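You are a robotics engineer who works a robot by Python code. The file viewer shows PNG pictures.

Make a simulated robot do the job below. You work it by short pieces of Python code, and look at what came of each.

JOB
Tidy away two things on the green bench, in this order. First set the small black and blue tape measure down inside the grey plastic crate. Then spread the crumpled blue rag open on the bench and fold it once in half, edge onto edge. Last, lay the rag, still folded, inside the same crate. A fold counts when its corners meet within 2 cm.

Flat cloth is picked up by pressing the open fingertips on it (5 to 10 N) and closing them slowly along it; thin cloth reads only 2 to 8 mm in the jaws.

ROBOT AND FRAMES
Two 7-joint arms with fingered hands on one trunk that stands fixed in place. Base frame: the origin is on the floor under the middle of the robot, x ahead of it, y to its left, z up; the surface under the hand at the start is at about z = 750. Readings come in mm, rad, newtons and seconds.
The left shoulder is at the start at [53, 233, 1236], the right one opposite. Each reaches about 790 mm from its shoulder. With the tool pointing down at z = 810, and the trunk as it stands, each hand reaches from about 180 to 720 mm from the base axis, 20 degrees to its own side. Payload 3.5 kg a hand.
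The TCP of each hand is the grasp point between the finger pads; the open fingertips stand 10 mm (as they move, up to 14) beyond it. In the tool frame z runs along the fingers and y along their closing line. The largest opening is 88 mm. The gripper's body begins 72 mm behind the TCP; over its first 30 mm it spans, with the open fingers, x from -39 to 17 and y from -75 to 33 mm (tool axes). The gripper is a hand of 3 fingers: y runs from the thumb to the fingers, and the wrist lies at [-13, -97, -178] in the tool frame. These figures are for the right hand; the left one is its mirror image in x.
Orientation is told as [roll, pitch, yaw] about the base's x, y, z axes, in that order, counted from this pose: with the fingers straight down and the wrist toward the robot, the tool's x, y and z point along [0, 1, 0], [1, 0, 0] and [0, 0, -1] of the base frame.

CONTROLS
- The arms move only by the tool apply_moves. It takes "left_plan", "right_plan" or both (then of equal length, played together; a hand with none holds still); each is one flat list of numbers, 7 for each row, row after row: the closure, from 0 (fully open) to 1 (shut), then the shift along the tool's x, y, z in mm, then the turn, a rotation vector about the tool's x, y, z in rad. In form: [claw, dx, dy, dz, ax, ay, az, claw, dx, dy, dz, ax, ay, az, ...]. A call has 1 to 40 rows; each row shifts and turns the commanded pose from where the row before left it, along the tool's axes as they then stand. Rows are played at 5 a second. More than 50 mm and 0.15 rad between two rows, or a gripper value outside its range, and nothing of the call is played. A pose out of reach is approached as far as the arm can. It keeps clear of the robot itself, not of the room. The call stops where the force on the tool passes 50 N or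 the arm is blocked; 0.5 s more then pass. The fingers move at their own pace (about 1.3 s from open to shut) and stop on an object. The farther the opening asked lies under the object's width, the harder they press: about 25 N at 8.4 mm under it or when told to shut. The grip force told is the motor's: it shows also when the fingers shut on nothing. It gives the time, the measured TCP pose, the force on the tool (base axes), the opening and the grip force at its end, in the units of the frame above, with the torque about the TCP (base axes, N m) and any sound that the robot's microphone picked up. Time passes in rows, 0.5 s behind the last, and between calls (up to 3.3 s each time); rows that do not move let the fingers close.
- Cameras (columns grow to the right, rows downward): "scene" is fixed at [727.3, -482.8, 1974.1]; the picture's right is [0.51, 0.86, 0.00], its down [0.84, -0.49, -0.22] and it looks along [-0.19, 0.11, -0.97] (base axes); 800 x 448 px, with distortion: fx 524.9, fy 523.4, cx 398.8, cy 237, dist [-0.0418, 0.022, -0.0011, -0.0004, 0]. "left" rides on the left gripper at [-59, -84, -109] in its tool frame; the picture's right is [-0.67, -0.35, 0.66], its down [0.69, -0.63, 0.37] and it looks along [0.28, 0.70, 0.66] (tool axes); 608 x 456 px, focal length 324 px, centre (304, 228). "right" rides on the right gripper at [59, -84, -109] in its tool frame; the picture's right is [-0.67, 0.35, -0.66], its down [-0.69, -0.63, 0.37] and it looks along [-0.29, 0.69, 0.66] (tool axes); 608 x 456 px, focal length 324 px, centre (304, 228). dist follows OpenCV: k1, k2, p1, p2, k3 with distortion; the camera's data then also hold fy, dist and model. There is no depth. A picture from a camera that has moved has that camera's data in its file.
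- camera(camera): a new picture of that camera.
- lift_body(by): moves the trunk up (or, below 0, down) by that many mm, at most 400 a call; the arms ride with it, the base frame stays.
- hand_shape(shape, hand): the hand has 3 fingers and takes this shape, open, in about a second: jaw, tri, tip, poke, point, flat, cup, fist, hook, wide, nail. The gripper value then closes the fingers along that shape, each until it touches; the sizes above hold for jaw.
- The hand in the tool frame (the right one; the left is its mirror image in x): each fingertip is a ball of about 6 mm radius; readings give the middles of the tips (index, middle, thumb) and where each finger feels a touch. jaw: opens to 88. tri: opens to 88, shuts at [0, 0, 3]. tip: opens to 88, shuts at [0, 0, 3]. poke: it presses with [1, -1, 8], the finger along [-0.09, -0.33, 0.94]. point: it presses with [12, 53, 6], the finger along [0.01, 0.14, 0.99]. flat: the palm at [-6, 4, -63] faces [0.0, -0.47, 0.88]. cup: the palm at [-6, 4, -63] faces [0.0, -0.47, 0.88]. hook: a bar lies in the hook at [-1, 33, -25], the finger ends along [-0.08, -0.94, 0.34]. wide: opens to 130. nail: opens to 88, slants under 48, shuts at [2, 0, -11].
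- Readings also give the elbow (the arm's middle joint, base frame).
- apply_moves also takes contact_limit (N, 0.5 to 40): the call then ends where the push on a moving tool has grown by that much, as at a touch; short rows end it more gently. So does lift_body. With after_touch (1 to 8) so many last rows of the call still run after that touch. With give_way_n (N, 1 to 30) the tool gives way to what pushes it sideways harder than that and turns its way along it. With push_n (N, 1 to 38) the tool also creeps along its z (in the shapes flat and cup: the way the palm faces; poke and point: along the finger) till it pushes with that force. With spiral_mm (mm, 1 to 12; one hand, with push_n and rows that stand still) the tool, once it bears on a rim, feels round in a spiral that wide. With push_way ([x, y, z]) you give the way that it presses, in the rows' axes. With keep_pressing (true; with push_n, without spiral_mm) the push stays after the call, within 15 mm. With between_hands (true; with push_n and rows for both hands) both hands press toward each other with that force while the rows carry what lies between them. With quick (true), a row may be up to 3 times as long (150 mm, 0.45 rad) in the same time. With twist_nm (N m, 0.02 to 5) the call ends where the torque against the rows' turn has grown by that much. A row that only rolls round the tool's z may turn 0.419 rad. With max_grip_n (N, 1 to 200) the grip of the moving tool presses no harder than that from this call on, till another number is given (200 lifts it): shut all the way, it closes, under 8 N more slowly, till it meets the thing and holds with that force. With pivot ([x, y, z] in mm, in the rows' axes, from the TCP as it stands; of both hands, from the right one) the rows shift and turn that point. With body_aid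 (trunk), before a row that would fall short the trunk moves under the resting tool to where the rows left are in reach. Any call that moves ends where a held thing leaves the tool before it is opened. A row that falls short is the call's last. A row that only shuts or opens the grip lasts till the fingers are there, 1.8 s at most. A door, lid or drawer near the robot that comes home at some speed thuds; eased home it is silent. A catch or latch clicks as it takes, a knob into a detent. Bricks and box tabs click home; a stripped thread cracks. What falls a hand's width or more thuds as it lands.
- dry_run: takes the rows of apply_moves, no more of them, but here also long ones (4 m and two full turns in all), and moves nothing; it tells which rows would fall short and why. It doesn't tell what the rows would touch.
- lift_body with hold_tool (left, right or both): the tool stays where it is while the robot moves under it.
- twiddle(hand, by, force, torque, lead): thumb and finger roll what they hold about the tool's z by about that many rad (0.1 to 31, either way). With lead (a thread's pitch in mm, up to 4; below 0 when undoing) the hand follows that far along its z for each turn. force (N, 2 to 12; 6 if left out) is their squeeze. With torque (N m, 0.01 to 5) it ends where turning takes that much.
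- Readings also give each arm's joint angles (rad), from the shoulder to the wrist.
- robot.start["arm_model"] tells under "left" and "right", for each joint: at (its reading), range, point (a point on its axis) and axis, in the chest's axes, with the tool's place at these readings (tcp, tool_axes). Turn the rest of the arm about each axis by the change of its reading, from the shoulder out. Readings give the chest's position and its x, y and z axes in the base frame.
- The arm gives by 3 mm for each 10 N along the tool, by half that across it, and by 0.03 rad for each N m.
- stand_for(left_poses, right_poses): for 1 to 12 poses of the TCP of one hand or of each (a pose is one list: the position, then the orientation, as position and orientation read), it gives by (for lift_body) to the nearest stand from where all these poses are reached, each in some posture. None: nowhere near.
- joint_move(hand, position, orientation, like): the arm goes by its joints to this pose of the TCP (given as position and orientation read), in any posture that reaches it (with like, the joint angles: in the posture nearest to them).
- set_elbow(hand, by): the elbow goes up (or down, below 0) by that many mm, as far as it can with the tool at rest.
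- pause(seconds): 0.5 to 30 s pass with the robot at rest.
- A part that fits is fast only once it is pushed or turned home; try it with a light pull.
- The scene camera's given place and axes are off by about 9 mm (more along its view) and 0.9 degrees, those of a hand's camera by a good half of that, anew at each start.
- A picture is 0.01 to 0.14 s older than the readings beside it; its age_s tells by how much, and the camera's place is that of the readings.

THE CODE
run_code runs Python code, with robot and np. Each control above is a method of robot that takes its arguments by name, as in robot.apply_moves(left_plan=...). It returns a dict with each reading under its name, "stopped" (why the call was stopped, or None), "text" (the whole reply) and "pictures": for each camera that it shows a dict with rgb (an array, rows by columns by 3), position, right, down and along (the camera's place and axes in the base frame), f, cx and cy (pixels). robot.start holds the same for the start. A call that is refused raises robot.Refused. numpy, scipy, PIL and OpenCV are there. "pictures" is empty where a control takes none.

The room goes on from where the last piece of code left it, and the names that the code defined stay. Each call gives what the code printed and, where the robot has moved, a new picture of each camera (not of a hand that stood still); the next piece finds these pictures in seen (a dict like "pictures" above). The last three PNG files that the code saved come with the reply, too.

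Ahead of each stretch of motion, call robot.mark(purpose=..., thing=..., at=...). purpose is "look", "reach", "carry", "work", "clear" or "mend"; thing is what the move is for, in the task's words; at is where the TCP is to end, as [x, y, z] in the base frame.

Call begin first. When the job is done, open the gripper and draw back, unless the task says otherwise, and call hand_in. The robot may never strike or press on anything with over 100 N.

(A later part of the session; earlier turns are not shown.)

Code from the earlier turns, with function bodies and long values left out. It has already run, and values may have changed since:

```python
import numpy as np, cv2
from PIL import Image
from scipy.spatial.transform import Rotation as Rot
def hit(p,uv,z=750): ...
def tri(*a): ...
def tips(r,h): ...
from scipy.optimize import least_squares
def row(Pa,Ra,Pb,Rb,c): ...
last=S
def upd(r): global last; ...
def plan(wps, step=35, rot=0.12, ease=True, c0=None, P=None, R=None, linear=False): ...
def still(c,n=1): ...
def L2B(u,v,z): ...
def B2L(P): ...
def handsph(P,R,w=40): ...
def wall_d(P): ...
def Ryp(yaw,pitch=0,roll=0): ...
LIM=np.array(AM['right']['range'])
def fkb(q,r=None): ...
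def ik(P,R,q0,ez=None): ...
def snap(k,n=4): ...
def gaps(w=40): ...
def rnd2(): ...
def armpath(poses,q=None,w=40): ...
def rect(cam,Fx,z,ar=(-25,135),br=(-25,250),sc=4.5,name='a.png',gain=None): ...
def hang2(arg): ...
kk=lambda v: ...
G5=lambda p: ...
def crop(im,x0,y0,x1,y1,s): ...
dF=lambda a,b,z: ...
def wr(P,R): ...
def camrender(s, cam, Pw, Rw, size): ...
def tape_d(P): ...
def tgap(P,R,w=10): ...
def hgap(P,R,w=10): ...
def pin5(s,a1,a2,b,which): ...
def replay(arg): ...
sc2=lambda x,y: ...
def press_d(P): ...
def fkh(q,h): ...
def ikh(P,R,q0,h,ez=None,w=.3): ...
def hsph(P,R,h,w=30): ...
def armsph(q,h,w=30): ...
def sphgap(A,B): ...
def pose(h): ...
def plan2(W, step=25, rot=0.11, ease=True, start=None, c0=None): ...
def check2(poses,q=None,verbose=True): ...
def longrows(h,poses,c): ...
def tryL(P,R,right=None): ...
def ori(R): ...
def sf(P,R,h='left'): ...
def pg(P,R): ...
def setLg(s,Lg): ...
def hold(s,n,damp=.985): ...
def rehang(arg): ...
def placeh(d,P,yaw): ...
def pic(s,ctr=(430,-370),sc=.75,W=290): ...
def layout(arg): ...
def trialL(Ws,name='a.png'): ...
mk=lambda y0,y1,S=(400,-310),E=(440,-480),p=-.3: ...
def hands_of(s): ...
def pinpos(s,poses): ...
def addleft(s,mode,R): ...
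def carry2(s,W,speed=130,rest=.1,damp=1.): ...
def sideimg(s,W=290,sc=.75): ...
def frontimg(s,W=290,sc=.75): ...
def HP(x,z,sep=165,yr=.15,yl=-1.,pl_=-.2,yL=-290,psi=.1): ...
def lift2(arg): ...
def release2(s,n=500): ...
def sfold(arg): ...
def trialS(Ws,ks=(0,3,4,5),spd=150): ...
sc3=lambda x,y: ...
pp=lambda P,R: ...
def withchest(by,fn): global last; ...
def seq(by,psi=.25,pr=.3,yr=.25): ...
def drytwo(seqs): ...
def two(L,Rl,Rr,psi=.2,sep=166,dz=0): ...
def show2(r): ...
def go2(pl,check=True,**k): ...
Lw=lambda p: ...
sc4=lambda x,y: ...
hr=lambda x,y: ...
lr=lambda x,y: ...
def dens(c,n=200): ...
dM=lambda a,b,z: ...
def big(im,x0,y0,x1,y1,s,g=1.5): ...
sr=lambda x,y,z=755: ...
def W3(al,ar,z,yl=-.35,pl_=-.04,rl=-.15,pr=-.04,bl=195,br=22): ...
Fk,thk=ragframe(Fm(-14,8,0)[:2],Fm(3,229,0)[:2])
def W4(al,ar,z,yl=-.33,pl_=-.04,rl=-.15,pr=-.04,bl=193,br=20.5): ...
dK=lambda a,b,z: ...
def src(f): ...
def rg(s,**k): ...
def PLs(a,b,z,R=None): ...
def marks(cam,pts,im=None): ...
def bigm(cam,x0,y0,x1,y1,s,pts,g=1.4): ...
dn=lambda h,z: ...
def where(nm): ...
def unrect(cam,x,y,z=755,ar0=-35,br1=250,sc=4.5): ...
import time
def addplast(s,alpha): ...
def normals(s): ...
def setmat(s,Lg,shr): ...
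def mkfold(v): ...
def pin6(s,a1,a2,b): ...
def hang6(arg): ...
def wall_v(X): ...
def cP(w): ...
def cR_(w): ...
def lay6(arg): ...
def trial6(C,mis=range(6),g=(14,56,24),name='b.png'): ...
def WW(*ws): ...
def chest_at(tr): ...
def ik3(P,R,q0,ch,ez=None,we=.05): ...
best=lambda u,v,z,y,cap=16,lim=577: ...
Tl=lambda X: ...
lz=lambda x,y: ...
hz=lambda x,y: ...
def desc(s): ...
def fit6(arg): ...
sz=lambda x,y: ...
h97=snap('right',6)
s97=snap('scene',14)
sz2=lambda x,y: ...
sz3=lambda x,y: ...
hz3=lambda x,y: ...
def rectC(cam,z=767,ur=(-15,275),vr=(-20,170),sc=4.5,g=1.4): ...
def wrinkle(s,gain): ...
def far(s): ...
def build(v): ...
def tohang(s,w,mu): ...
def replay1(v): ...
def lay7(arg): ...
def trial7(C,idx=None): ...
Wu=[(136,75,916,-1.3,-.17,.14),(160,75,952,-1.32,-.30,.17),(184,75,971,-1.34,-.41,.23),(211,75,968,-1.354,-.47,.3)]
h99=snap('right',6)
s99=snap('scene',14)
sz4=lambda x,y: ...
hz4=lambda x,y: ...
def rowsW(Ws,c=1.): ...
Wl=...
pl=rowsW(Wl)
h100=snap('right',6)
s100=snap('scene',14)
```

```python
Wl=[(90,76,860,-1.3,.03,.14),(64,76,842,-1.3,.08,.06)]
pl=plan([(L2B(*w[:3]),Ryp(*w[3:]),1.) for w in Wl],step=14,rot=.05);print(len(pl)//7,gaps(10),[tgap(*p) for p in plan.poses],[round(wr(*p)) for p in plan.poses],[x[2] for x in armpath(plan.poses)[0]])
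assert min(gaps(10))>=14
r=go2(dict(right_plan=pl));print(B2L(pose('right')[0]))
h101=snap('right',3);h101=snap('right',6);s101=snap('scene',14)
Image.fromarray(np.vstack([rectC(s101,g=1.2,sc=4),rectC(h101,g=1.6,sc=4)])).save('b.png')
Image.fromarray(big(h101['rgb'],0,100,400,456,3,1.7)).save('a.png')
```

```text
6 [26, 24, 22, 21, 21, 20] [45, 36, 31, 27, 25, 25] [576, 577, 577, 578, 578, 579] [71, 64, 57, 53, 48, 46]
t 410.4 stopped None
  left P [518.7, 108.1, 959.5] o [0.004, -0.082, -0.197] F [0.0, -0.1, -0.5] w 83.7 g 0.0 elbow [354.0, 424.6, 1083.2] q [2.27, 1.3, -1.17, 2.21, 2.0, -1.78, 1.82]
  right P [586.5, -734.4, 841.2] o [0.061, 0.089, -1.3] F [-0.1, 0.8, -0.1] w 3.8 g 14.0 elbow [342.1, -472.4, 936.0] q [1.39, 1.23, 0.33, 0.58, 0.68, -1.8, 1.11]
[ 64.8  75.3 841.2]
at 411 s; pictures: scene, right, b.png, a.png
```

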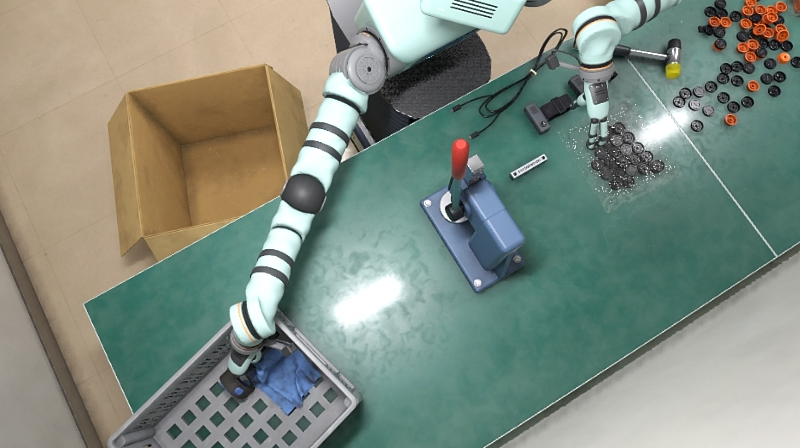

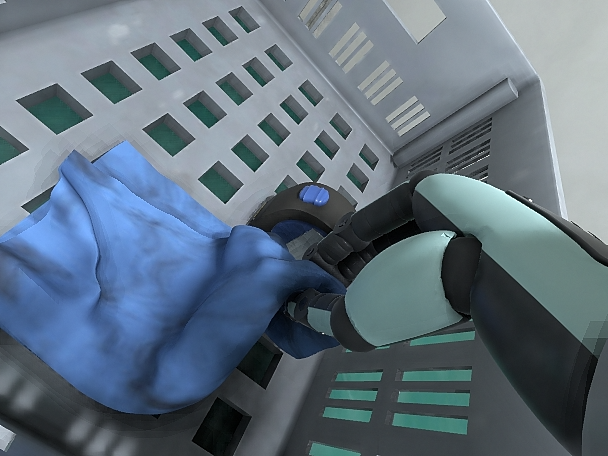

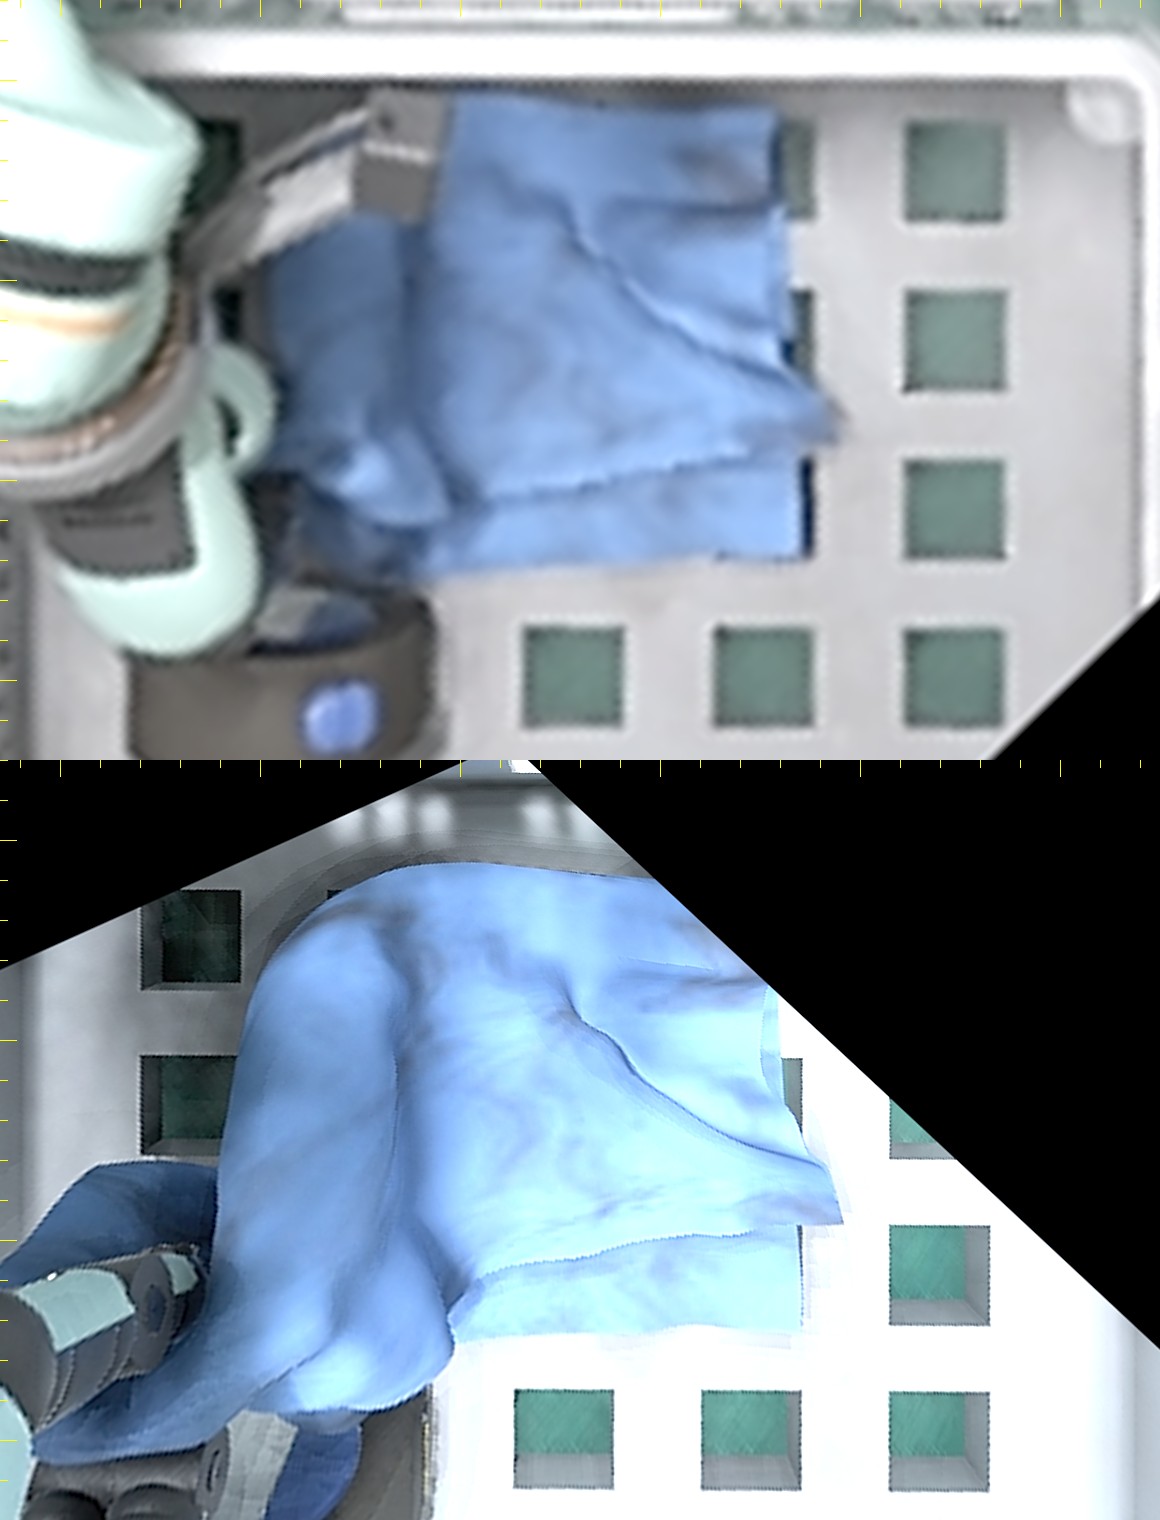

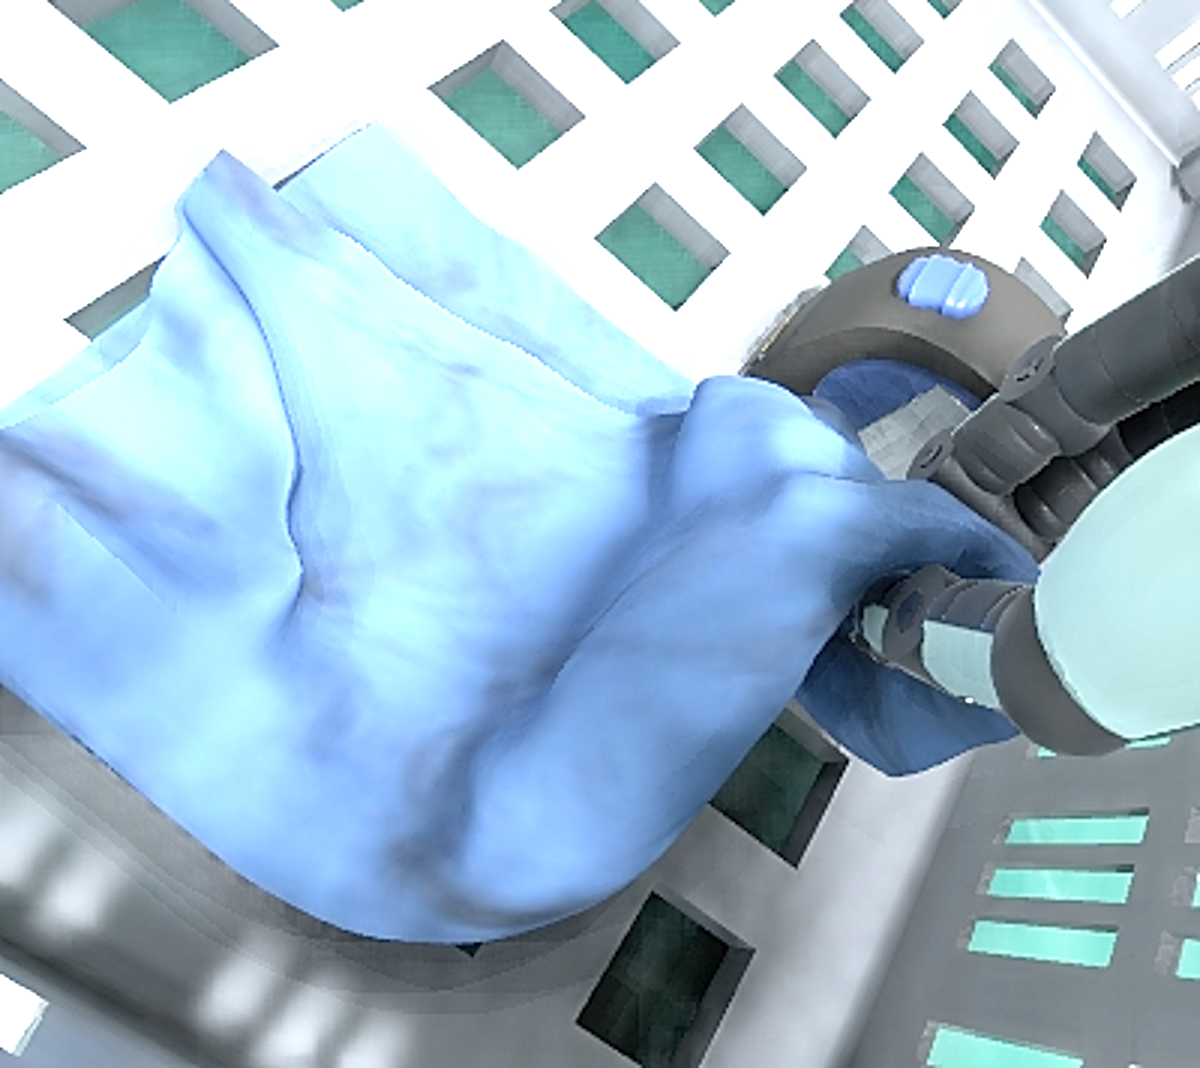

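```python
def st(y0,y1,vs,p=(-.47,-.43,-.30,-.18,-.07),r_=(.3,.24,.17,.14,.12)):
    U=(215,200,160,135,112);Z=(960,954,941,915,880);Y=np.interp(range(5),[0,1,4],[y0,y0,y1]);return [(U[i],vs[i],Z[i],Y[i],p[i],r_[i]) for i in range(5)]
C=[(st(-.85,-1.0,(76,77,77,77,76)),160),(st(-.85,-1.0,(66,70,95,100,90)),160),(st(-.85,-1.0,(70,70,72,100,110)),160),(st(-1.35,-1.5,(66,68,85,100,95)),160)]
o=trial7(C)
```

```text
260 s
0 err [8, 19, 3, 12, 15, 12, 25, 3, 24, 16, 7, 3, 20, 25] mean 13.7 d [ 6.5 -9.4] [8.1 7. ] | pre C [232, 98] cr [220, 6] | land C [197, 98] cr [203, 6]
1 err [3, 16, 35, 14, 31, 5, 23, 3, 12, 4, 31, 3, 14, 24] mean 15.6 d [10.5 -3.9] [12.2  9.2] | pre C [232, 88] cr [220, -4] | land C [201, 107] cr [196, 7]
2 err [4, 9, 3, 8, 10, 11, 13, 10, 13, 13, 8, 4, 12, 11] mean 9.2 d [ 2.7 -4.6] [4.5 6.5] | pre C [232, 92] cr [220, 0] | land C [210, 92] cr [189, 3]
3 err [3, 11, 33, 3, 14, 3, 12, 6, 3, 12, 70, 7, 15, 9] mean 14.4 d [8.8 2.1] [13.  15.7] | pre C [220, 94] cr [248, 6] | land C [204, 109] cr [211, 15]
at 411 s; pictures: none, as the robot has not moved
```

```python
wpo=[(L2B(100,76,882),Ryp(-1.3,-.04,.1),1.),(L2B(128,74,940),Ryp(-1.3,-.2,.1),1.),(L2B(135,70,1020),Ryp(-1.28,-.4,.12),1.),(L2B(128,62,1110),Ryp(-1.25,-.55,.14),1.),(L2B(122,25,1146),Ryp(-1.28,-.52,.1),1.),
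     (L2B(125,-110,1143),Ryp(-1.4,-.25,.05),1.),((600,-470,1085),Ryp(-1.5,-.1,0),1.),((605,-440,965),Ryp(-1.5,-.05,0),1.)]
pl=plan(wpo,step=26,rot=.08);print(len(pl)//7,gaps(10),[round(wr(*p)) for p in plan.poses])
ap,q_=armpath(plan.poses);print([x[1:3] for x in ap],ap[-1],q_.round(2))
print(robot.dry_run(right_plan=pl)['text'][:300])
bot2=np.array([[11,57,186],[58,30,190],[60,-20,190],[35,20,190],[20,-58,185],[45,-35,110]]);o=[]
for P,R in plan.poses:
    yaw=np.arctan2(R[1,1],R[0,1]);X=P+bot2@Ryp(yaw,0).T;o.append(round(min(min(wall_d(x),press_d(x)) for x in X)))
print(o)
seq=[((605,-440,965),Ryp(-1.5,-.05)),((520,-438,890),Ryp(-1.5,0)),((430,-432,810),Ryp(-1.5,0)),((470,-432,860),Ryp(-.6,0)),((540,-440,860),Ryp(.5,0)),((600,-445,800),Ryp(1.64,0)),((600,-445,761),Ryp(1.64,0)),((500,-440,1000),Ryp(1.5,0))]
print(robot.dry_run(right_plan=longrows('right',[(w[0],w[1]) for w in wpo]+seq[1:],1.))['text'][:600])
q=q_.copy()
for P,R in seq:
    pl_=None;q,e=ik(np.array(P,float),R,q);print(P,round(e,1),q.round(2),fkb(q)[2][3].round(),round(min(min(wall_d(p),press_d(p))-r_ for p,r_ in handsph(np.array(P,float),R,50))))
```

```text
28 [21, 26, 30, 40, 55, 72, 91, 108, 128, 150, 172, 191, 208, 214, 212, 197, 177, 159, 145, 131, 115, 102, 95, 87, 81, 76, 73, 73] [579, 578, 578, 578, 577, 574, 571, 569, 568, 569, 569, 569, 572, 566, 561, 554, 549, 546, 546, 546, 540, 534, 527, 516, 503, 492, 480, 475]
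[(219, 53), (217, 66), (215, 81), (209, 98), (205, 114), (205, 128), (204, 141), (204, 153), (203, 166), (202, 180), (202, 191), (201, 202), (189, 222), (179, 229), (167, 234), (151, 242), (131, 253), (110, 268), (89, 285), (69, 301), (48, 313), (30, 322), (19, 325), (10, 324), (4, 322), (1, 316), (-1, 307), (-3, 301)] (np.float64(0.0), -3, 301, [457, -246, 896]) [ 1.7  0.4  0.6  1.5  0.  -2.8  1.6]
every row is in reach
right fingertips at the last pose, as now bent (base frame): [[610.0, -446.0, 962.0], [597.0, -447.0, 961.0], [604.0, -434.0, 962.0]]
[32, 32, 32, 31, 30, 29, 27, 26, 24, 22, 20, 19, 33, 40, 37, 37, 36, 39, 42, 50, 62, 78, 89, 97, 105, 110, 113, 114]
every row is in reach
right fingertips at the last pose, as now bent (base frame): [[497.0, -433.0, 996.0], [510.0, -434.0, 995.0], [501.0, -446.0, 997.0]]
(605, -440, 965) 0.0 [ 1.7  0.4  0.6  1.5  0.  -2.8  1.6] [ 457. -246.  896.] 73
(520, -438, 890) 0.0 [ 1.5  0.2  0.7  1.9 -0.  -2.8  1.4] [ 431. -222.  816.] 60
(430, -432, 810) 0.0 [ 1.2  0.   0.8  2.4  0.  -2.8  1.3] [ 373. -208.  734.] 81
(470, -432, 860) 0.0 [ 1.6  0.1  1.1  2.3  0.3 -2.8  0.3] [ 438. -188.  839.] 106
(540, -440, 860) 0.0 [ 2.1  0.3  1.7  1.8  0.2 -2.8 -0.7] [ 461. -215.  988.] 133
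(600, -445, 800) 0.0 [ 2.1  0.6  2.   0.9 -0.3 -2.8 -1.3] [ 450. -309.  996.] 48
(600, -445, 761) 0.0 [ 2.   0.6  2.   0.9 -0.2 -2.8 -1.4] [ 453. -308.  966.] 29
(500, -440, 1000) 0.0 [ 2.8  0.7  2.1  1.2 -0.9 -2.8 -1.3] [ 367. -286. 1176.] 147
at 411 s; pictures: scene
```

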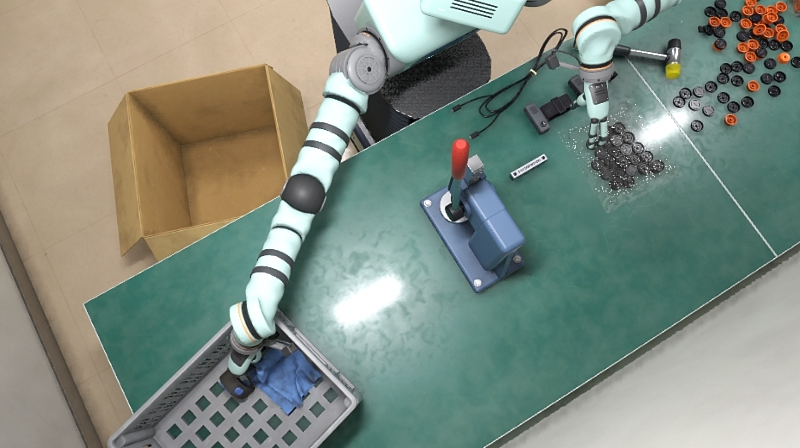

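```python
pl=plan(wpo[:4]+[(L2B(124,45,1142),Ryp(-1.27,-.58,.12),1.)],step=24,rot=.08);print(len(pl)//7,gaps(10),[round(wr(*p)) for p in plan.poses])
ap,q_=armpath(plan.poses);print(min(x[1] for x in ap),min(x[2] for x in ap),ap[-1])
robot.mark(purpose='mend',thing='blue rag',at=[605.,-440.,965.])
r=go2(dict(right_plan=pl));print(B2L(pose('right')[0]))
pts=fkb(np.array(last['right_joint angles']))[2];print(pts[1].round(),pts[3].round(),pts[5].round(),(pts[3]-(pts[1]+pts[5])/2).round())
```

```text
15 [21, 25, 29, 36, 48, 63, 80, 96, 112, 130, 150, 170, 189, 205, 213] [579, 579, 578, 578, 578, 576, 573, 570, 568, 568, 568, 568, 568, 568, 567]
192 52 (np.float64(0.0), 192, 217, [374, -432, 1031])
t 414.6 stopped None
  left P [518.8, 108.4, 959.4] o [0.004, -0.082, -0.197] F [-0.7, 0.7, -0.8] w 83.7 g 0.1 elbow [358.9, 421.1, 1079.8] q [2.27, 1.3, -1.17, 2.21, 2.0, -1.78, 1.82]
  right P [635.4, -688.5, 1141.2] o [0.116, -0.581, -1.273] F [-0.3, 0.0, -0.4] w 3.8 g 13.9 elbow [368.6, -430.8, 1036.1] q [1.94, 1.22, -0.11, 0.77, 0.31, -1.66, 1.06]
[ 124.2   44.1 1141.2]
[ 161. -232.  954.] [ 374. -431. 1034.] [ 551. -527. 1240.] [ 18. -52. -63.]
at 415 s; pictures: scene, right
```

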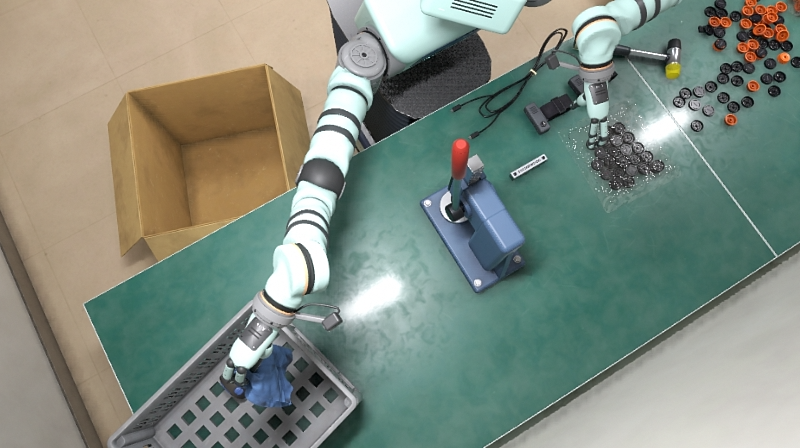

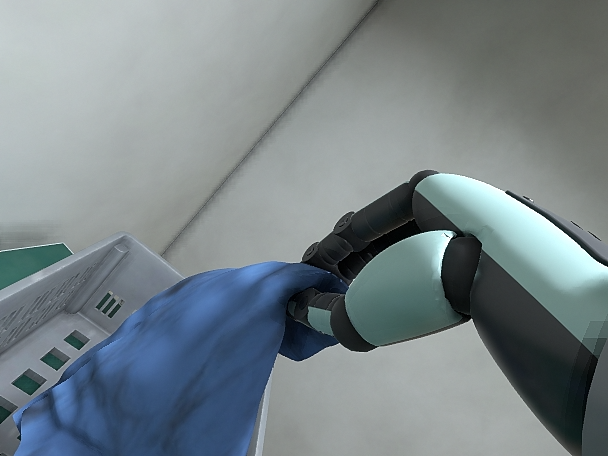

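```python
Pn,Rn=pose('right');qn=np.array(last['right_joint angles'])
wpb=[(L2B(125,-110,1143),Ryp(-1.4,-.25,.05),1.),((605,-470,1085),Ryp(-1.5,-.1,0),1.),((620,-440,965),Ryp(-1.5,-.05,0),1.),((545,-438,890),Ryp(-1.5,0),1.),((455,-432,810),Ryp(-1.5,0),1.)]
for dz in (60,85,110):
    q=qn.copy()
    for e_ in np.linspace(0,dz,12)[1:]: q=ik3(Pn,Rn,q,last,1034+e_,.3)[0]
    print(dz,q.round(2),fkb(q)[2][3].round())
    plan(wpb,step=26,rot=.08);ap,q2_=armpath(plan.poses,q.copy());print('  ',max(x[0] for x in ap),min(x[1] for x in ap),min(x[2] for x in ap),[x[3] for x in ap[::6]],ap[-1][3],q2_.round(2))
    plan([((490,-432,860),Ryp(-.6,0),1),((560,-440,860),Ryp(.5,0),1),((620,-445,800),Ryp(1.64,0),1),((620,-445,761),Ryp(1.64,0),1)],step=26,rot=.1,P=wpb[-1][0],R=wpb[-1][1]);ap,q3_=armpath(plan.poses,q2_.copy());print('  ',max(x[0] for x in ap),min(x[1] for x in ap),min(x[2] for x in ap),[x[3] for x in ap[::8]],q3_.round(2),min(gaps(60)))
```

```text
60 [ 2.5  1.5 -1.6  0.8  1.1 -1.5  1.4] [ 312. -456. 1094.]
   11.7 57 240 [[307, -458, 1095], [319, -426, 1129], [330, -427, 1116], [275, -487, 1074]] [214, -516, 1045] [ 2.9  1.9 -2.5  2.2  2.  -2.2  3. ]
   5.6 93 23 [[211, -517, 1042], [162, -531, 984], [168, -530, 990], [257, -504, 1045], [368, -452, 925]] [ 1.4  1.2 -0.6  0.7  2.7 -2.3 -0.9] 24
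85 [ 2.7  1.5 -2.1  0.8  1.4 -1.4  1.5] [ 302. -446. 1119.]
   11.7 57 240 [[296, -448, 1122], [299, -412, 1161], [319, -408, 1149], [270, -472, 1106]] [214, -516, 1045] [ 2.9  1.9 -2.5  2.2  2.  -2.2  3. ]
   5.6 93 23 [[211, -517, 1042], [162, -531, 984], [168, -530, 990], [257, -504, 1045], [368, -452, 925]] [ 1.4  1.2 -0.6  0.7  2.7 -2.3 -0.9] 24
110 [ 2.9  1.4 -2.5  0.8  1.6 -1.3  1.5] [ 298. -432. 1141.]
   11.7 57 240 [[290, -434, 1145], [298, -410, 1164], [318, -405, 1152], [270, -470, 1111]] [214, -516, 1045] [ 2.9  1.9 -2.5  2.2  2.  -2.2  3. ]
   5.6 93 23 [[211, -517, 1042], [162, -531, 984], [168, -530, 990], [257, -504, 1045], [368, -452, 925]] [ 1.4  1.2 -0.6  0.7  2.7 -2.3 -0.9] 24
at 415 s; pictures: none, as the robot has not moved
```

```python
def okpose(P,R,ch,q0):
    P=np.array(P,float);W_=P+R@np.array([-13,-97,-178.])
    def res(q):
        p,r_,pts=fkb(q,ch);m=np.minimum(q-LIM[:,0],LIM[:,1]-q)
        return list(p-P)+list(200*Rot.from_matrix(r_.T@R).as_rotvec())+list(.2*(q-q0))+list(4*np.maximum(.4-m,0))+[.03*max(1030-pts[3][2],0)]
    s=least_squares(res,np.clip(q0,LIM[:,0]+.04,LIM[:,1]-.04),bounds=(LIM[:,0]+.02,LIM[:,1]-.02),max_nfev=40);q=s.x;pts=fkb(q,ch)[2]
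    seg=[pts[3]+(pts[5]-pts[3])*t for t in np.linspace(0,1,6)];g=min(min(min(wall_d(p),press_d(p))-45 for p in seg),min(min(wall_d(p),press_d(p))-r_ for p,r_ in handsph(P,R,60)))
    return q,np.linalg.norm(s.fun[:6]),np.minimum(q-LIM[:,0],LIM[:,1]-q).min(),g,pts[3].round().astype(int).tolist()
t=time.time();out=[]
for tr in (-55,-126):
    ch=chest_at(tr)
    for ps in (-2.0,-1.6,-1.3,-1.0,-.7,.5,.9):
        ex=np.array([-np.sin(ps),np.cos(ps),0])
        for c in ((500,-400),(560,-400),(520,-450),(600,-440),(440,-430)):
            c=np.array([c[0],c[1],0.]);PR_=c-ex*80+[0,0,800];PL_=c+ex*90+[0,0,761];p2=ps+np.pi if ps<0 else ps-np.pi
            q0=np.array([2.,1.8,-1.9,1.6,1.8,-.9,np.clip(.2-ps*1.1,-2.5,2.5)]);a=okpose(PR_,Ryp(ps,0),ch,q0);b=okpose(PL_,Ryp(ps,0),ch,q0)
            q0[6]=np.clip(.2-p2*1.1,-2.5,2.5);d=okpose(PL_,Ryp(p2,0),ch,q0)
            out.append((tr,ps,c[:2].tolist(),[round(x[1],1) for x in (a,b,d)],[round(x[2],2) for x in (a,b,d)],[round(x[3]) for x in (a,b,d)],a[0].round(1).tolist(),d[0].round(1).tolist(),d[4]))
print(time.time()-t)
for x in out:
    if max(x[3])<1 and min(x[4])>.1 and min(x[5])>18: print(x)
```

```text
24.96827483177185
at 415 s; pictures: none, as the robot has not moved
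```

```python
for x in out:
    if max(x[3])<2 and min(x[5])>-5: print(x)
```

```text
(-55, -1.6, [500.0, -400.0], [np.float64(0.1), np.float64(0.0), np.float64(0.1)], [np.float64(0.02), np.float64(0.07), np.float64(0.02)], [60, 23, 72], [0.2, 2.5, -0.0, 2.3, 2.1, -1.5, 3.0], [1.4, 1.5, -1.1, 1.2, 2.8, -1.7, -1.0], [313, -495, 959])
(-55, -1.6, [520.0, -450.0], [np.float64(0.0), np.float64(0.0), np.float64(0.1)], [np.float64(0.12), np.float64(0.25), np.float64(0.02)], [97, 76, 20], [0.3, 2.3, -0.1, 2.2, 2.1, -1.7, 2.9], [1.4, 1.3, -0.9, 0.9, 2.8, -2.0, -1.0], [342, -475, 936])
(-55, -1.3, [560.0, -400.0], [np.float64(0.0), np.float64(0.0), np.float64(0.1)], [np.float64(0.17), np.float64(0.39), np.float64(0.02)], [55, 22, 75], [2.5, 1.8, -2.2, 2.3, 1.9, -2.0, 2.8], [1.6, 1.1, -0.9, 0.7, 2.8, -2.3, -1.0], [402, -414, 929])
(-55, -1.3, [520.0, -450.0], [np.float64(0.0), np.float64(0.0), np.float64(0.3)], [np.float64(0.19), np.float64(0.41), np.float64(0.02)], [113, 47, 45], [2.1, 2.1, -1.7, 2.3, 1.8, -2.0, 2.6], [1.4, 1.2, -0.6, 0.8, 2.8, -2.4, -0.9], [366, -453, 912])
(-126, -1.3, [440.0, -430.0], [np.float64(0.1), np.float64(0.0), np.float64(0.0)], [np.float64(0.06), np.float64(0.18), np.float64(0.07)], [143, 36, 85], [2.0, 2.0, -2.2, 2.4, 1.4, -1.8, 2.8], [1.2, 1.3, -1.1, 1.1, 2.8, -1.8, -1.3], [286, -484, 1006])
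(-126, -1.0, [440.0, -430.0], [np.float64(0.0), np.float64(0.0), np.float64(0.0)], [np.float64(0.1), np.float64(0.38), np.float64(0.04)], [148, 43, 85], [2.0, 2.1, -2.2, 2.4, 1.1, -1.5, 2.4], [1.3, 1.3, -1.2, 1.2, 2.8, -1.9, -1.4], [301, -474, 1010])
(-126, -0.7, [500.0, -400.0], [np.float64(0.0), np.float64(0.0), np.float64(0.1)], [np.float64(0.29), np.float64(0.56), np.float64(0.02)], [134, 3, 43], [2.0, 1.9, -2.2, 2.2, 1.1, -1.2, 2.0], [1.4, 1.0, -1.2, 0.9, 2.8, -2.2, -1.4], [359, -410, 993])
(-126, -0.7, [520.0, -450.0], [np.float64(0.0), np.float64(0.0), np.float64(0.1)], [np.float64(0.47), np.float64(0.65), np.float64(0.09)], [85, 43, 93], [1.9, 1.9, -2.0, 2.0, 1.1, -1.0, 1.8], [1.4, 0.8, -0.9, 0.4, 2.8, -2.6, -1.4], [385, -363, 983])
(-126, -0.7, [440.0, -430.0], [np.float64(0.0), np.float64(0.0), np.float64(0.0)], [np.float64(0.19), np.float64(0.35), np.float64(0.03)], [127, 34, 73], [1.9, 2.2, -2.2, 2.3, 1.0, -1.1, 1.9], [1.3, 1.3, -1.3, 1.3, 2.8, -2.0, -1.5], [309, -468, 1018])
at 415 s; pictures: none, as the robot has not moved
```

```python
last_real=last
q=qn.copy()
for tr in np.linspace(-55,-126,8)[1:]: q=ik3(Pn,Rn,q,chest_at(tr))[0]
ch=chest_at(-126);print(q.round(2),fkb(q,ch)[2][3].round())
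def simpath(wps,q,ch,P,R,step=26,rot=.09,pr=True):
    plan(wps,step=step,rot=rot,P=P,R=R);o=[]
    for P_,R_ in plan.poses:
        q,e,g,E,d=ik3(P_,R_,q,ch);pts=fkb(q,ch)[2];seg=[pts[3]+(pts[5]-pts[3])*t for t in np.linspace(0,1,8)]
        o.append((e,min(press_d(p) for p in seg)-45,g,np.minimum(q-LIM[:,0],LIM[:,1]-q).min(),E,d))
    if pr: print(' n',len(o),'err',round(max(x[0] for x in o),1),'press',round(min(x[1] for x in o)),'wall',min(x[2] for x in o),'margin',round(min(x[3] for x in o),2),'hand',min(gaps(10)),'elbow',[x[4] for x in o[::5]],o[-1][4:],q.round(2))
    return q
for nm,p in (('plug',(472,137)),('plug2',(455,108)),('gauge',(513,175))): print(nm,hit(s101,p,755).round())
wpA=[(L2B(120,-110,1143),Ryp(-.95,-.4,.05),1.),((520,-450,1085),Ryp(-.3,-.15,.1),1.),((420,-350,1000),Ryp(.25,0,.22),1.),(Fk(40,200,955),Ryp(.5,0,.3),1.)]
wpB=[(Fk(40,195,940),Ryp(.5,0,.28),1.),(Fk(40,150,923),Ryp(.45,0,.17),1.),(Fk(40,110,868),Ryp(.38,0,.1),1.),(Fk(40,62,820),Ryp(.357,0,.05),1.),(Fk(40,30,780),Ryp(.357,0,0),1.)]
for dz in (0,40):
    q1=q.copy()
    if dz:
        z0=fkb(q,ch)[2][3][2]
        for e_ in np.linspace(0,dz,8)[1:]: q1=ik3(Pn,Rn,q1,ch,z0+e_,.3)[0]
    print(dz,q1.round(2));q2_=simpath(wpA,q1,ch,Pn,Rn);q3_=simpath(wpB,q2_,ch,wpA[-1][0],wpA[-1][1])
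print(Fk(40,200,955),Fk(-4,226,0))
```

```text
[ 1.5  1.1 -0.1  0.8  0.3 -1.6  1.2] [ 336. -443. 1065.]
plug [361. -34. 755.]
plug2 [272. -29. 755.]
gauge [498.  -1. 755.]
0 [ 1.5  1.1 -0.1  0.8  0.3 -1.6  1.2]
 n 26 err 0.0 press 13 wall 233 margin 0.03 hand 101 elbow [[335, -445, 1056], [360, -413, 1008], [400, -335, 997], [417, -198, 1087], [391, -145, 1151], [374, -109, 1161]] ([374, -109, 1161], 252) [ 2.3 -0.   1.9  2.5 -0.4 -2.8 -1. ]
 n 11 err 0.0 press 12 wall 181 margin 0.04 hand 102 elbow [[379, -112, 1150], [413, -166, 1069], [415, -214, 990]] ([415, -214, 990], 343) [ 1.7  0.2  2.   2.1  0.1 -2.5 -1.3]
40 [ 1.7  1.4 -0.7  0.9  0.8 -1.6  1.5]
 n 26 err 0.0 press 147 wall 257 margin 0.06 hand 101 elbow [[296, -472, 1103], [256, -496, 1108], [193, -516, 1125], [112, -510, 1168], [64, -501, 1175], [47, -501, 1168]] ([47, -501, 1168], 253) [ 1.5  2.3 -1.2  2.5  2.5 -0.8  0.1]
 n 11 err 0.0 press 203 wall 181 margin 0.05 hand 102 elbow [[49, -501, 1169], [67, -505, 1170], [114, -521, 1141]] ([114, -521, 1141], 341) [ 1.2  2.1 -1.6  2.1  1.9 -0.3 -0.2]
[ 359.4 -282.   955. ] [ 391.6 -242.3    0. ]
at 415 s; pictures: none, as the robot has not moved
```

```python
import inspect
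for f in [plan, plan2, go2, check2, simpath, armpath, rowsW, rect, rectC, snap, tips, gaps]:
    try:
        print(src(f))
    except Exception as e:
        print(f, 'ERR', e)
```

```text
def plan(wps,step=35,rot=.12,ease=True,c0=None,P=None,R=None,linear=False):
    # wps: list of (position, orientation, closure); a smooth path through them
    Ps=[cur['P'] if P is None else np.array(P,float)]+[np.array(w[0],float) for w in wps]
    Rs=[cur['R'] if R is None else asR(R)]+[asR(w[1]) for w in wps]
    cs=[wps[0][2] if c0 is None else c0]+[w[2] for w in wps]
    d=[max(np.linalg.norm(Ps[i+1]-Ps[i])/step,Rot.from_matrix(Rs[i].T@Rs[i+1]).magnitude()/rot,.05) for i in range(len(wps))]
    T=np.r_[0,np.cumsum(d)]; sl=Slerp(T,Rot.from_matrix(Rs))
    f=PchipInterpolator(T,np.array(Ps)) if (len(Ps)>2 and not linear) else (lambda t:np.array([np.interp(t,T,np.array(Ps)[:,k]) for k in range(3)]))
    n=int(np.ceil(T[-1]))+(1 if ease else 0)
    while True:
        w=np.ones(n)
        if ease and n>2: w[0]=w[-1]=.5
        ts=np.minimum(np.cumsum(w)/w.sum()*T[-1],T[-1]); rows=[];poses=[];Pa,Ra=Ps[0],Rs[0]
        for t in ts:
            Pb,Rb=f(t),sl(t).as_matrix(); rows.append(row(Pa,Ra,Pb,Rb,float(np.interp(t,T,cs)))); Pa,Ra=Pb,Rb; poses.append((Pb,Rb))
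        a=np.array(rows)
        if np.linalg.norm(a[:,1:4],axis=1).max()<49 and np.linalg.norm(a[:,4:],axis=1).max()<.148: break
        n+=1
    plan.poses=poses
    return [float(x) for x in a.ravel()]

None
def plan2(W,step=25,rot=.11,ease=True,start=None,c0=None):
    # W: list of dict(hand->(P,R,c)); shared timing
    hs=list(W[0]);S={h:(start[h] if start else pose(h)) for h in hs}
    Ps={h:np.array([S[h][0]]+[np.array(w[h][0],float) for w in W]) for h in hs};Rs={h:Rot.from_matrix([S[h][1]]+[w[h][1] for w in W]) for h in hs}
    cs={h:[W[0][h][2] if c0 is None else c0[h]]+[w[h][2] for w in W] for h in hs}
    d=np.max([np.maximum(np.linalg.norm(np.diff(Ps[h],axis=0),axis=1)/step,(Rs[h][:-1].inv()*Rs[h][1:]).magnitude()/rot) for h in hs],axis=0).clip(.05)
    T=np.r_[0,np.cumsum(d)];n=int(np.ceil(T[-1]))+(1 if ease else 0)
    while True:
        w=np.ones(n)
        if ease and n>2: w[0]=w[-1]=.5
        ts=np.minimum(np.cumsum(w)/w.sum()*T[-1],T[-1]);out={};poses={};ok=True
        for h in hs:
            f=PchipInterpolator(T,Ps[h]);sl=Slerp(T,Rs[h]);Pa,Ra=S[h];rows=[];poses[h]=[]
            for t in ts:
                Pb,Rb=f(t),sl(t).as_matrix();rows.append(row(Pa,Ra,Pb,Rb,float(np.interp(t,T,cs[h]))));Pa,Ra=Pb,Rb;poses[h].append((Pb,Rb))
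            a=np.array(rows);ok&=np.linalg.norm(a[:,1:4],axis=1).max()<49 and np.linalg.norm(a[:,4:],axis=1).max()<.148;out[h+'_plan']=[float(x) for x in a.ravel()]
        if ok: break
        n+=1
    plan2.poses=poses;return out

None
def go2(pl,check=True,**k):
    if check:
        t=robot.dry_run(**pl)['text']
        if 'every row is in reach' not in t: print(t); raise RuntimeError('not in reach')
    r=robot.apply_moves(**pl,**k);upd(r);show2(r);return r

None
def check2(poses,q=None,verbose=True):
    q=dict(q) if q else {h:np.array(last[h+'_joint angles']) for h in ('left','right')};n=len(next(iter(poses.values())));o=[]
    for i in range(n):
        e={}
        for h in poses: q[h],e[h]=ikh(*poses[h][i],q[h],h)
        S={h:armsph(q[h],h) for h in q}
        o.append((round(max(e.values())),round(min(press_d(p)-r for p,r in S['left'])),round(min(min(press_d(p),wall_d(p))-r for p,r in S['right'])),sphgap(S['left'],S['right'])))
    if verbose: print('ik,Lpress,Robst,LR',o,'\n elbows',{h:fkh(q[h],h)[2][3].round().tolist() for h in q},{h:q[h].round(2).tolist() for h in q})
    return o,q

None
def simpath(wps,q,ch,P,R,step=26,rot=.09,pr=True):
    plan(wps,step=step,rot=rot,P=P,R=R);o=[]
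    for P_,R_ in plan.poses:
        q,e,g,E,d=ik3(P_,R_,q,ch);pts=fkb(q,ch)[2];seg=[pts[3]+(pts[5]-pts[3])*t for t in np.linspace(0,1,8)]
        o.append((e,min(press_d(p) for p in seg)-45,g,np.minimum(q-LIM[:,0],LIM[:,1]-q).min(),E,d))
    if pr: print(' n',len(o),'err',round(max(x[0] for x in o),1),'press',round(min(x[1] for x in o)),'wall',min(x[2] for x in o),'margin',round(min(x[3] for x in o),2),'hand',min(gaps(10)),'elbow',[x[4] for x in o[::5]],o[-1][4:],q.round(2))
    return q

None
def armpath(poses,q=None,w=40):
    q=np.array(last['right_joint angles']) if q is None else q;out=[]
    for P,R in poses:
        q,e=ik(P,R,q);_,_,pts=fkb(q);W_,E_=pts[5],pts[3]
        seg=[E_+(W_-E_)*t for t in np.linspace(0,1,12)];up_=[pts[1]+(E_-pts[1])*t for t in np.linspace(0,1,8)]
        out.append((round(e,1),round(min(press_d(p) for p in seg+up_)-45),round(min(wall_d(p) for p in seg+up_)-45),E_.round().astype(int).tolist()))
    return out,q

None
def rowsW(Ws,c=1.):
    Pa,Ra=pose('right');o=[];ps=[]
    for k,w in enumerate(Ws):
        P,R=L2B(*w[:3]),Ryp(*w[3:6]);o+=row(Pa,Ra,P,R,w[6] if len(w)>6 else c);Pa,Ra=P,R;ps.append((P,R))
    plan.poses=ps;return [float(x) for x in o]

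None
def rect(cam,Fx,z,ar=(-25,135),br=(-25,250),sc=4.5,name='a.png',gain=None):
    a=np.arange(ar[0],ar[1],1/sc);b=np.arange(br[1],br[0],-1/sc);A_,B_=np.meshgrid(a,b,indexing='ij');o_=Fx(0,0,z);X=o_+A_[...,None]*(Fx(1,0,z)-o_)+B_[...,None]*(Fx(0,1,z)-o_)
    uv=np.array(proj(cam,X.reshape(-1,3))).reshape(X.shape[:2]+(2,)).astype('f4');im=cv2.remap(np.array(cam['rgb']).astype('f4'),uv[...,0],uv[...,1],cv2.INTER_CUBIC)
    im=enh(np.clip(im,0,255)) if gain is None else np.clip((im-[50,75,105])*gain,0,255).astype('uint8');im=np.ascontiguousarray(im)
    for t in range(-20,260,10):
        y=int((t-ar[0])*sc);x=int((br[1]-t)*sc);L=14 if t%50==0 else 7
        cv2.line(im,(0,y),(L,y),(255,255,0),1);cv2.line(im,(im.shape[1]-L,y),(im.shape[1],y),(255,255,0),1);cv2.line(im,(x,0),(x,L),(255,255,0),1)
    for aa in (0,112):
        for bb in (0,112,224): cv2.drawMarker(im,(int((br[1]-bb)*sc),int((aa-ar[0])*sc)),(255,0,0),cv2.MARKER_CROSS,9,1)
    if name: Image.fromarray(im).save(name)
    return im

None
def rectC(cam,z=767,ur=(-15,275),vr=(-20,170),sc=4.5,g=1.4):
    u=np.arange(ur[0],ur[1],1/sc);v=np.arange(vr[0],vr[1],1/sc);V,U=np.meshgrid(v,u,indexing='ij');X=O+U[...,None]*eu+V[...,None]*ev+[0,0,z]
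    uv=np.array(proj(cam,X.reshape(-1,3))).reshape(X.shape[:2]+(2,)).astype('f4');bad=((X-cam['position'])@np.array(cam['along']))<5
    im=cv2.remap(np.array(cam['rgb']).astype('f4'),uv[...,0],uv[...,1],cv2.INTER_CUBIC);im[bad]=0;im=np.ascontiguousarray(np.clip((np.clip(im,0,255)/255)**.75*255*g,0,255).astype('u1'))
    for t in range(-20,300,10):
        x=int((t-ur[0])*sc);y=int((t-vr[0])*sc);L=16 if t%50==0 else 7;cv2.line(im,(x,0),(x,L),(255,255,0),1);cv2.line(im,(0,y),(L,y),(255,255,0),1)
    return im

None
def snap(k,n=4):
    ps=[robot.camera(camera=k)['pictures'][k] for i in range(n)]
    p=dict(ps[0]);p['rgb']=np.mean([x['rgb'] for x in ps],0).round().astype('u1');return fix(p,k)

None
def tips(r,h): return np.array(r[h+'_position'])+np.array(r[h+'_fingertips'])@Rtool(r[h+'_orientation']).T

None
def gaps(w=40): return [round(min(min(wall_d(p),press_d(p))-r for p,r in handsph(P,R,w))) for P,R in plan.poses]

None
at 415 s; pictures: none, as the robot has not moved
```

```python
sc_=snap('scene',3); rr=snap('right',3); ll=snap('left',3)
Image.fromarray(cv2.resize(np.array(sc_['rgb']),None,fx=1.8,fy=1.8,interpolation=cv2.INTER_CUBIC)).save('a.png')
Image.fromarray(np.hstack([np.array(rr['rgb']),np.array(ll['rgb'])])).save('b.png')
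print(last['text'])
for f in [ik3, chest_at, upd, show2, pose, still, row, dn, wr, hgap, tgap]:
    try: src(f)
    except Exception as e: print(e)
```

```text
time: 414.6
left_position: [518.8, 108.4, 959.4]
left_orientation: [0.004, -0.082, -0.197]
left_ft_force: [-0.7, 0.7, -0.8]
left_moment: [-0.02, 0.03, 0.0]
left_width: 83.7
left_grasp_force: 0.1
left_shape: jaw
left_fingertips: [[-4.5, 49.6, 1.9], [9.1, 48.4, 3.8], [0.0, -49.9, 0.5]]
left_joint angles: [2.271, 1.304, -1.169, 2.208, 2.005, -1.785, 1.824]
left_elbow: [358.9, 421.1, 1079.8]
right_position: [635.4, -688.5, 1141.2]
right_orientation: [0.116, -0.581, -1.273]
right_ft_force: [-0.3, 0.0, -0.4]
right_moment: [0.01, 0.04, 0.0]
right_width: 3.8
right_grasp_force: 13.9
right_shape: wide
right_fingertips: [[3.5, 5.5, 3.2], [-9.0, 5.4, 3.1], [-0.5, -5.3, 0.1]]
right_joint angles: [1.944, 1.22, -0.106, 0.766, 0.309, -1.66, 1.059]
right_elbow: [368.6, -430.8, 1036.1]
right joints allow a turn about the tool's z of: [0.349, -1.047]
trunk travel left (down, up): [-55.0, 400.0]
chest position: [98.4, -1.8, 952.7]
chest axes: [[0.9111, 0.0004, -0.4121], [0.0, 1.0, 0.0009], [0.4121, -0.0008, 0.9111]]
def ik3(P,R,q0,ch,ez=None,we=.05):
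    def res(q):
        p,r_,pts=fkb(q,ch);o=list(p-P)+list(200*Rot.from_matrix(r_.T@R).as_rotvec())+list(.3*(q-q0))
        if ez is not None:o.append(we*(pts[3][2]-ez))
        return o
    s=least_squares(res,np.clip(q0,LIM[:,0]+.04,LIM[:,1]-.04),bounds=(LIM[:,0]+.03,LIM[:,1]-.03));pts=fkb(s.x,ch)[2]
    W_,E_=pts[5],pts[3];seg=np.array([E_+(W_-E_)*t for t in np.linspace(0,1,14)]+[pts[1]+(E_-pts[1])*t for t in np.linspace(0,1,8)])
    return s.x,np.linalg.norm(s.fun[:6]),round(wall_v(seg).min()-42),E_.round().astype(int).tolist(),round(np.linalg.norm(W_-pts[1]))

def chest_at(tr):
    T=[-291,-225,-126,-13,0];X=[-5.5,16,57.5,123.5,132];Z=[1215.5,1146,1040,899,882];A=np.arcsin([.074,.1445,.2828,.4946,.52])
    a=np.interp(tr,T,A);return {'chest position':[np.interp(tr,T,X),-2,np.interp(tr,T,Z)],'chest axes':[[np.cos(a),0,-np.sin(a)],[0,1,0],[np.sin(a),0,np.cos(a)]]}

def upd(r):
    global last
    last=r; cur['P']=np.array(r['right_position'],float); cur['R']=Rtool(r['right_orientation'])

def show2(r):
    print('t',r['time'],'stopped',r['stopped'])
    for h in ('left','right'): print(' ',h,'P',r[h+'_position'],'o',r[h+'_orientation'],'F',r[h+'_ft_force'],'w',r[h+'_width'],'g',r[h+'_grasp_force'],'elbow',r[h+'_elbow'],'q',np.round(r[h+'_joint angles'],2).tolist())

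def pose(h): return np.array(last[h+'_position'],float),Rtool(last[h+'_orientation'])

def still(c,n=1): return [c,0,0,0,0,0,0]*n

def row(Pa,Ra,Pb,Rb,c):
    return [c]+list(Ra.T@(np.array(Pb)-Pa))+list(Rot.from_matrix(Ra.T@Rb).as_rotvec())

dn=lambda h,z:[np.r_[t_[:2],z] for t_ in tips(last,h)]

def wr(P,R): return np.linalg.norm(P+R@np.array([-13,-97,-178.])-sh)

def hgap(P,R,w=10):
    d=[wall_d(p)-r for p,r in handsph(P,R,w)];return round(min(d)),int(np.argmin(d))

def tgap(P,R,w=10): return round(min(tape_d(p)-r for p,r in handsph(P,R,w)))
at 416 s; pictures: a.png, b.png
```

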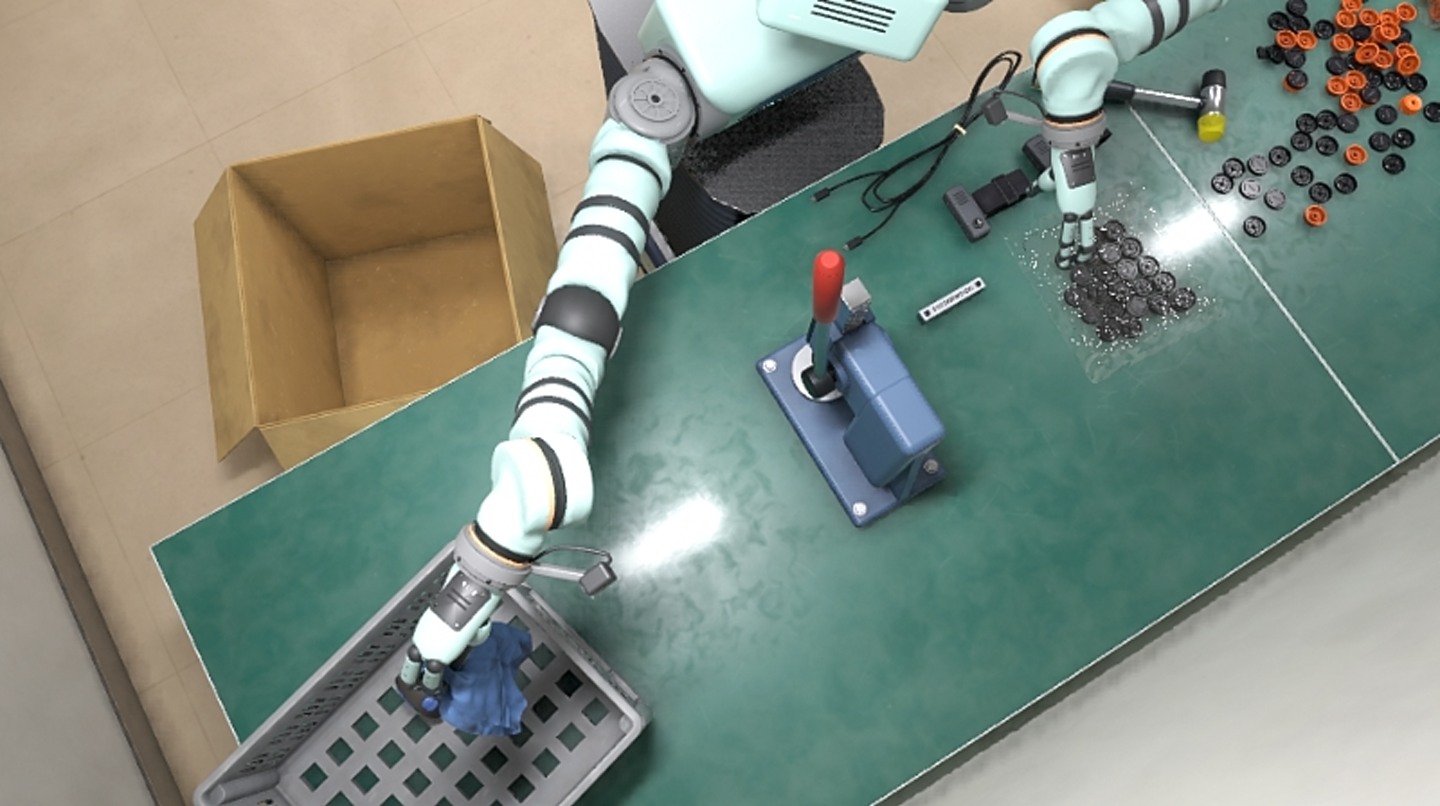

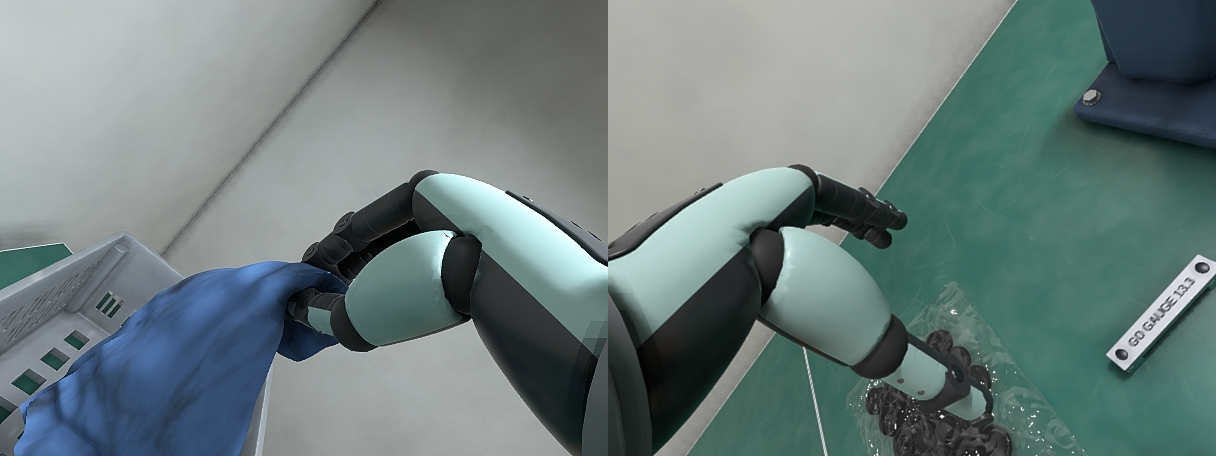

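```python
robot.mark(purpose='mend',thing='blue rag',at=[float(x) for x in Fk(40,30,780)])
r=robot.lift_body(by=70,hold_tool='right');upd(r);show2(r);print(r['text'][-400:])
```

```text
t 418.2 stopped None
  left P [520.3, 109.6, 1028.7] o [0.006, -0.08, -0.198] F [-0.4, -0.2, -0.4] w 83.7 g 0.0 elbow [325.6, 417.3, 1165.6] q [2.09, 1.24, -1.22, 2.12, 1.87, -1.66, 1.72]
  right P [637.1, -689.1, 1140.8] o [0.114, -0.581, -1.273] F [-0.3, 0.1, 0.3] w 3.8 g 14.1 elbow [332.2, -446.6, 1066.3] q [1.52, 1.17, -0.1, 0.88, 0.38, -1.61, 1.23]
h: 3.8
right_grasp_force: 14.1
right_shape: wide
right_fingertips: [[3.5, 5.5, 3.2], [-9.0, 5.4, 3.1], [-0.5, -5.3, 0.1]]
right_joint angles: [1.525, 1.169, -0.098, 0.876, 0.379, -1.611, 1.234]
right_elbow: [332.2, -446.6, 1066.3]
trunk travel left (down, up): [-125.0, 330.0]
chest position: [60.9, -0.2, 1036.2]
chest axes: [[0.9571, 0.0003, -0.2897], [0.0, 1.0, 0.0009], [0.2897, -0.0009, 0.9571]]
at 419 s; pictures: scene, left
```

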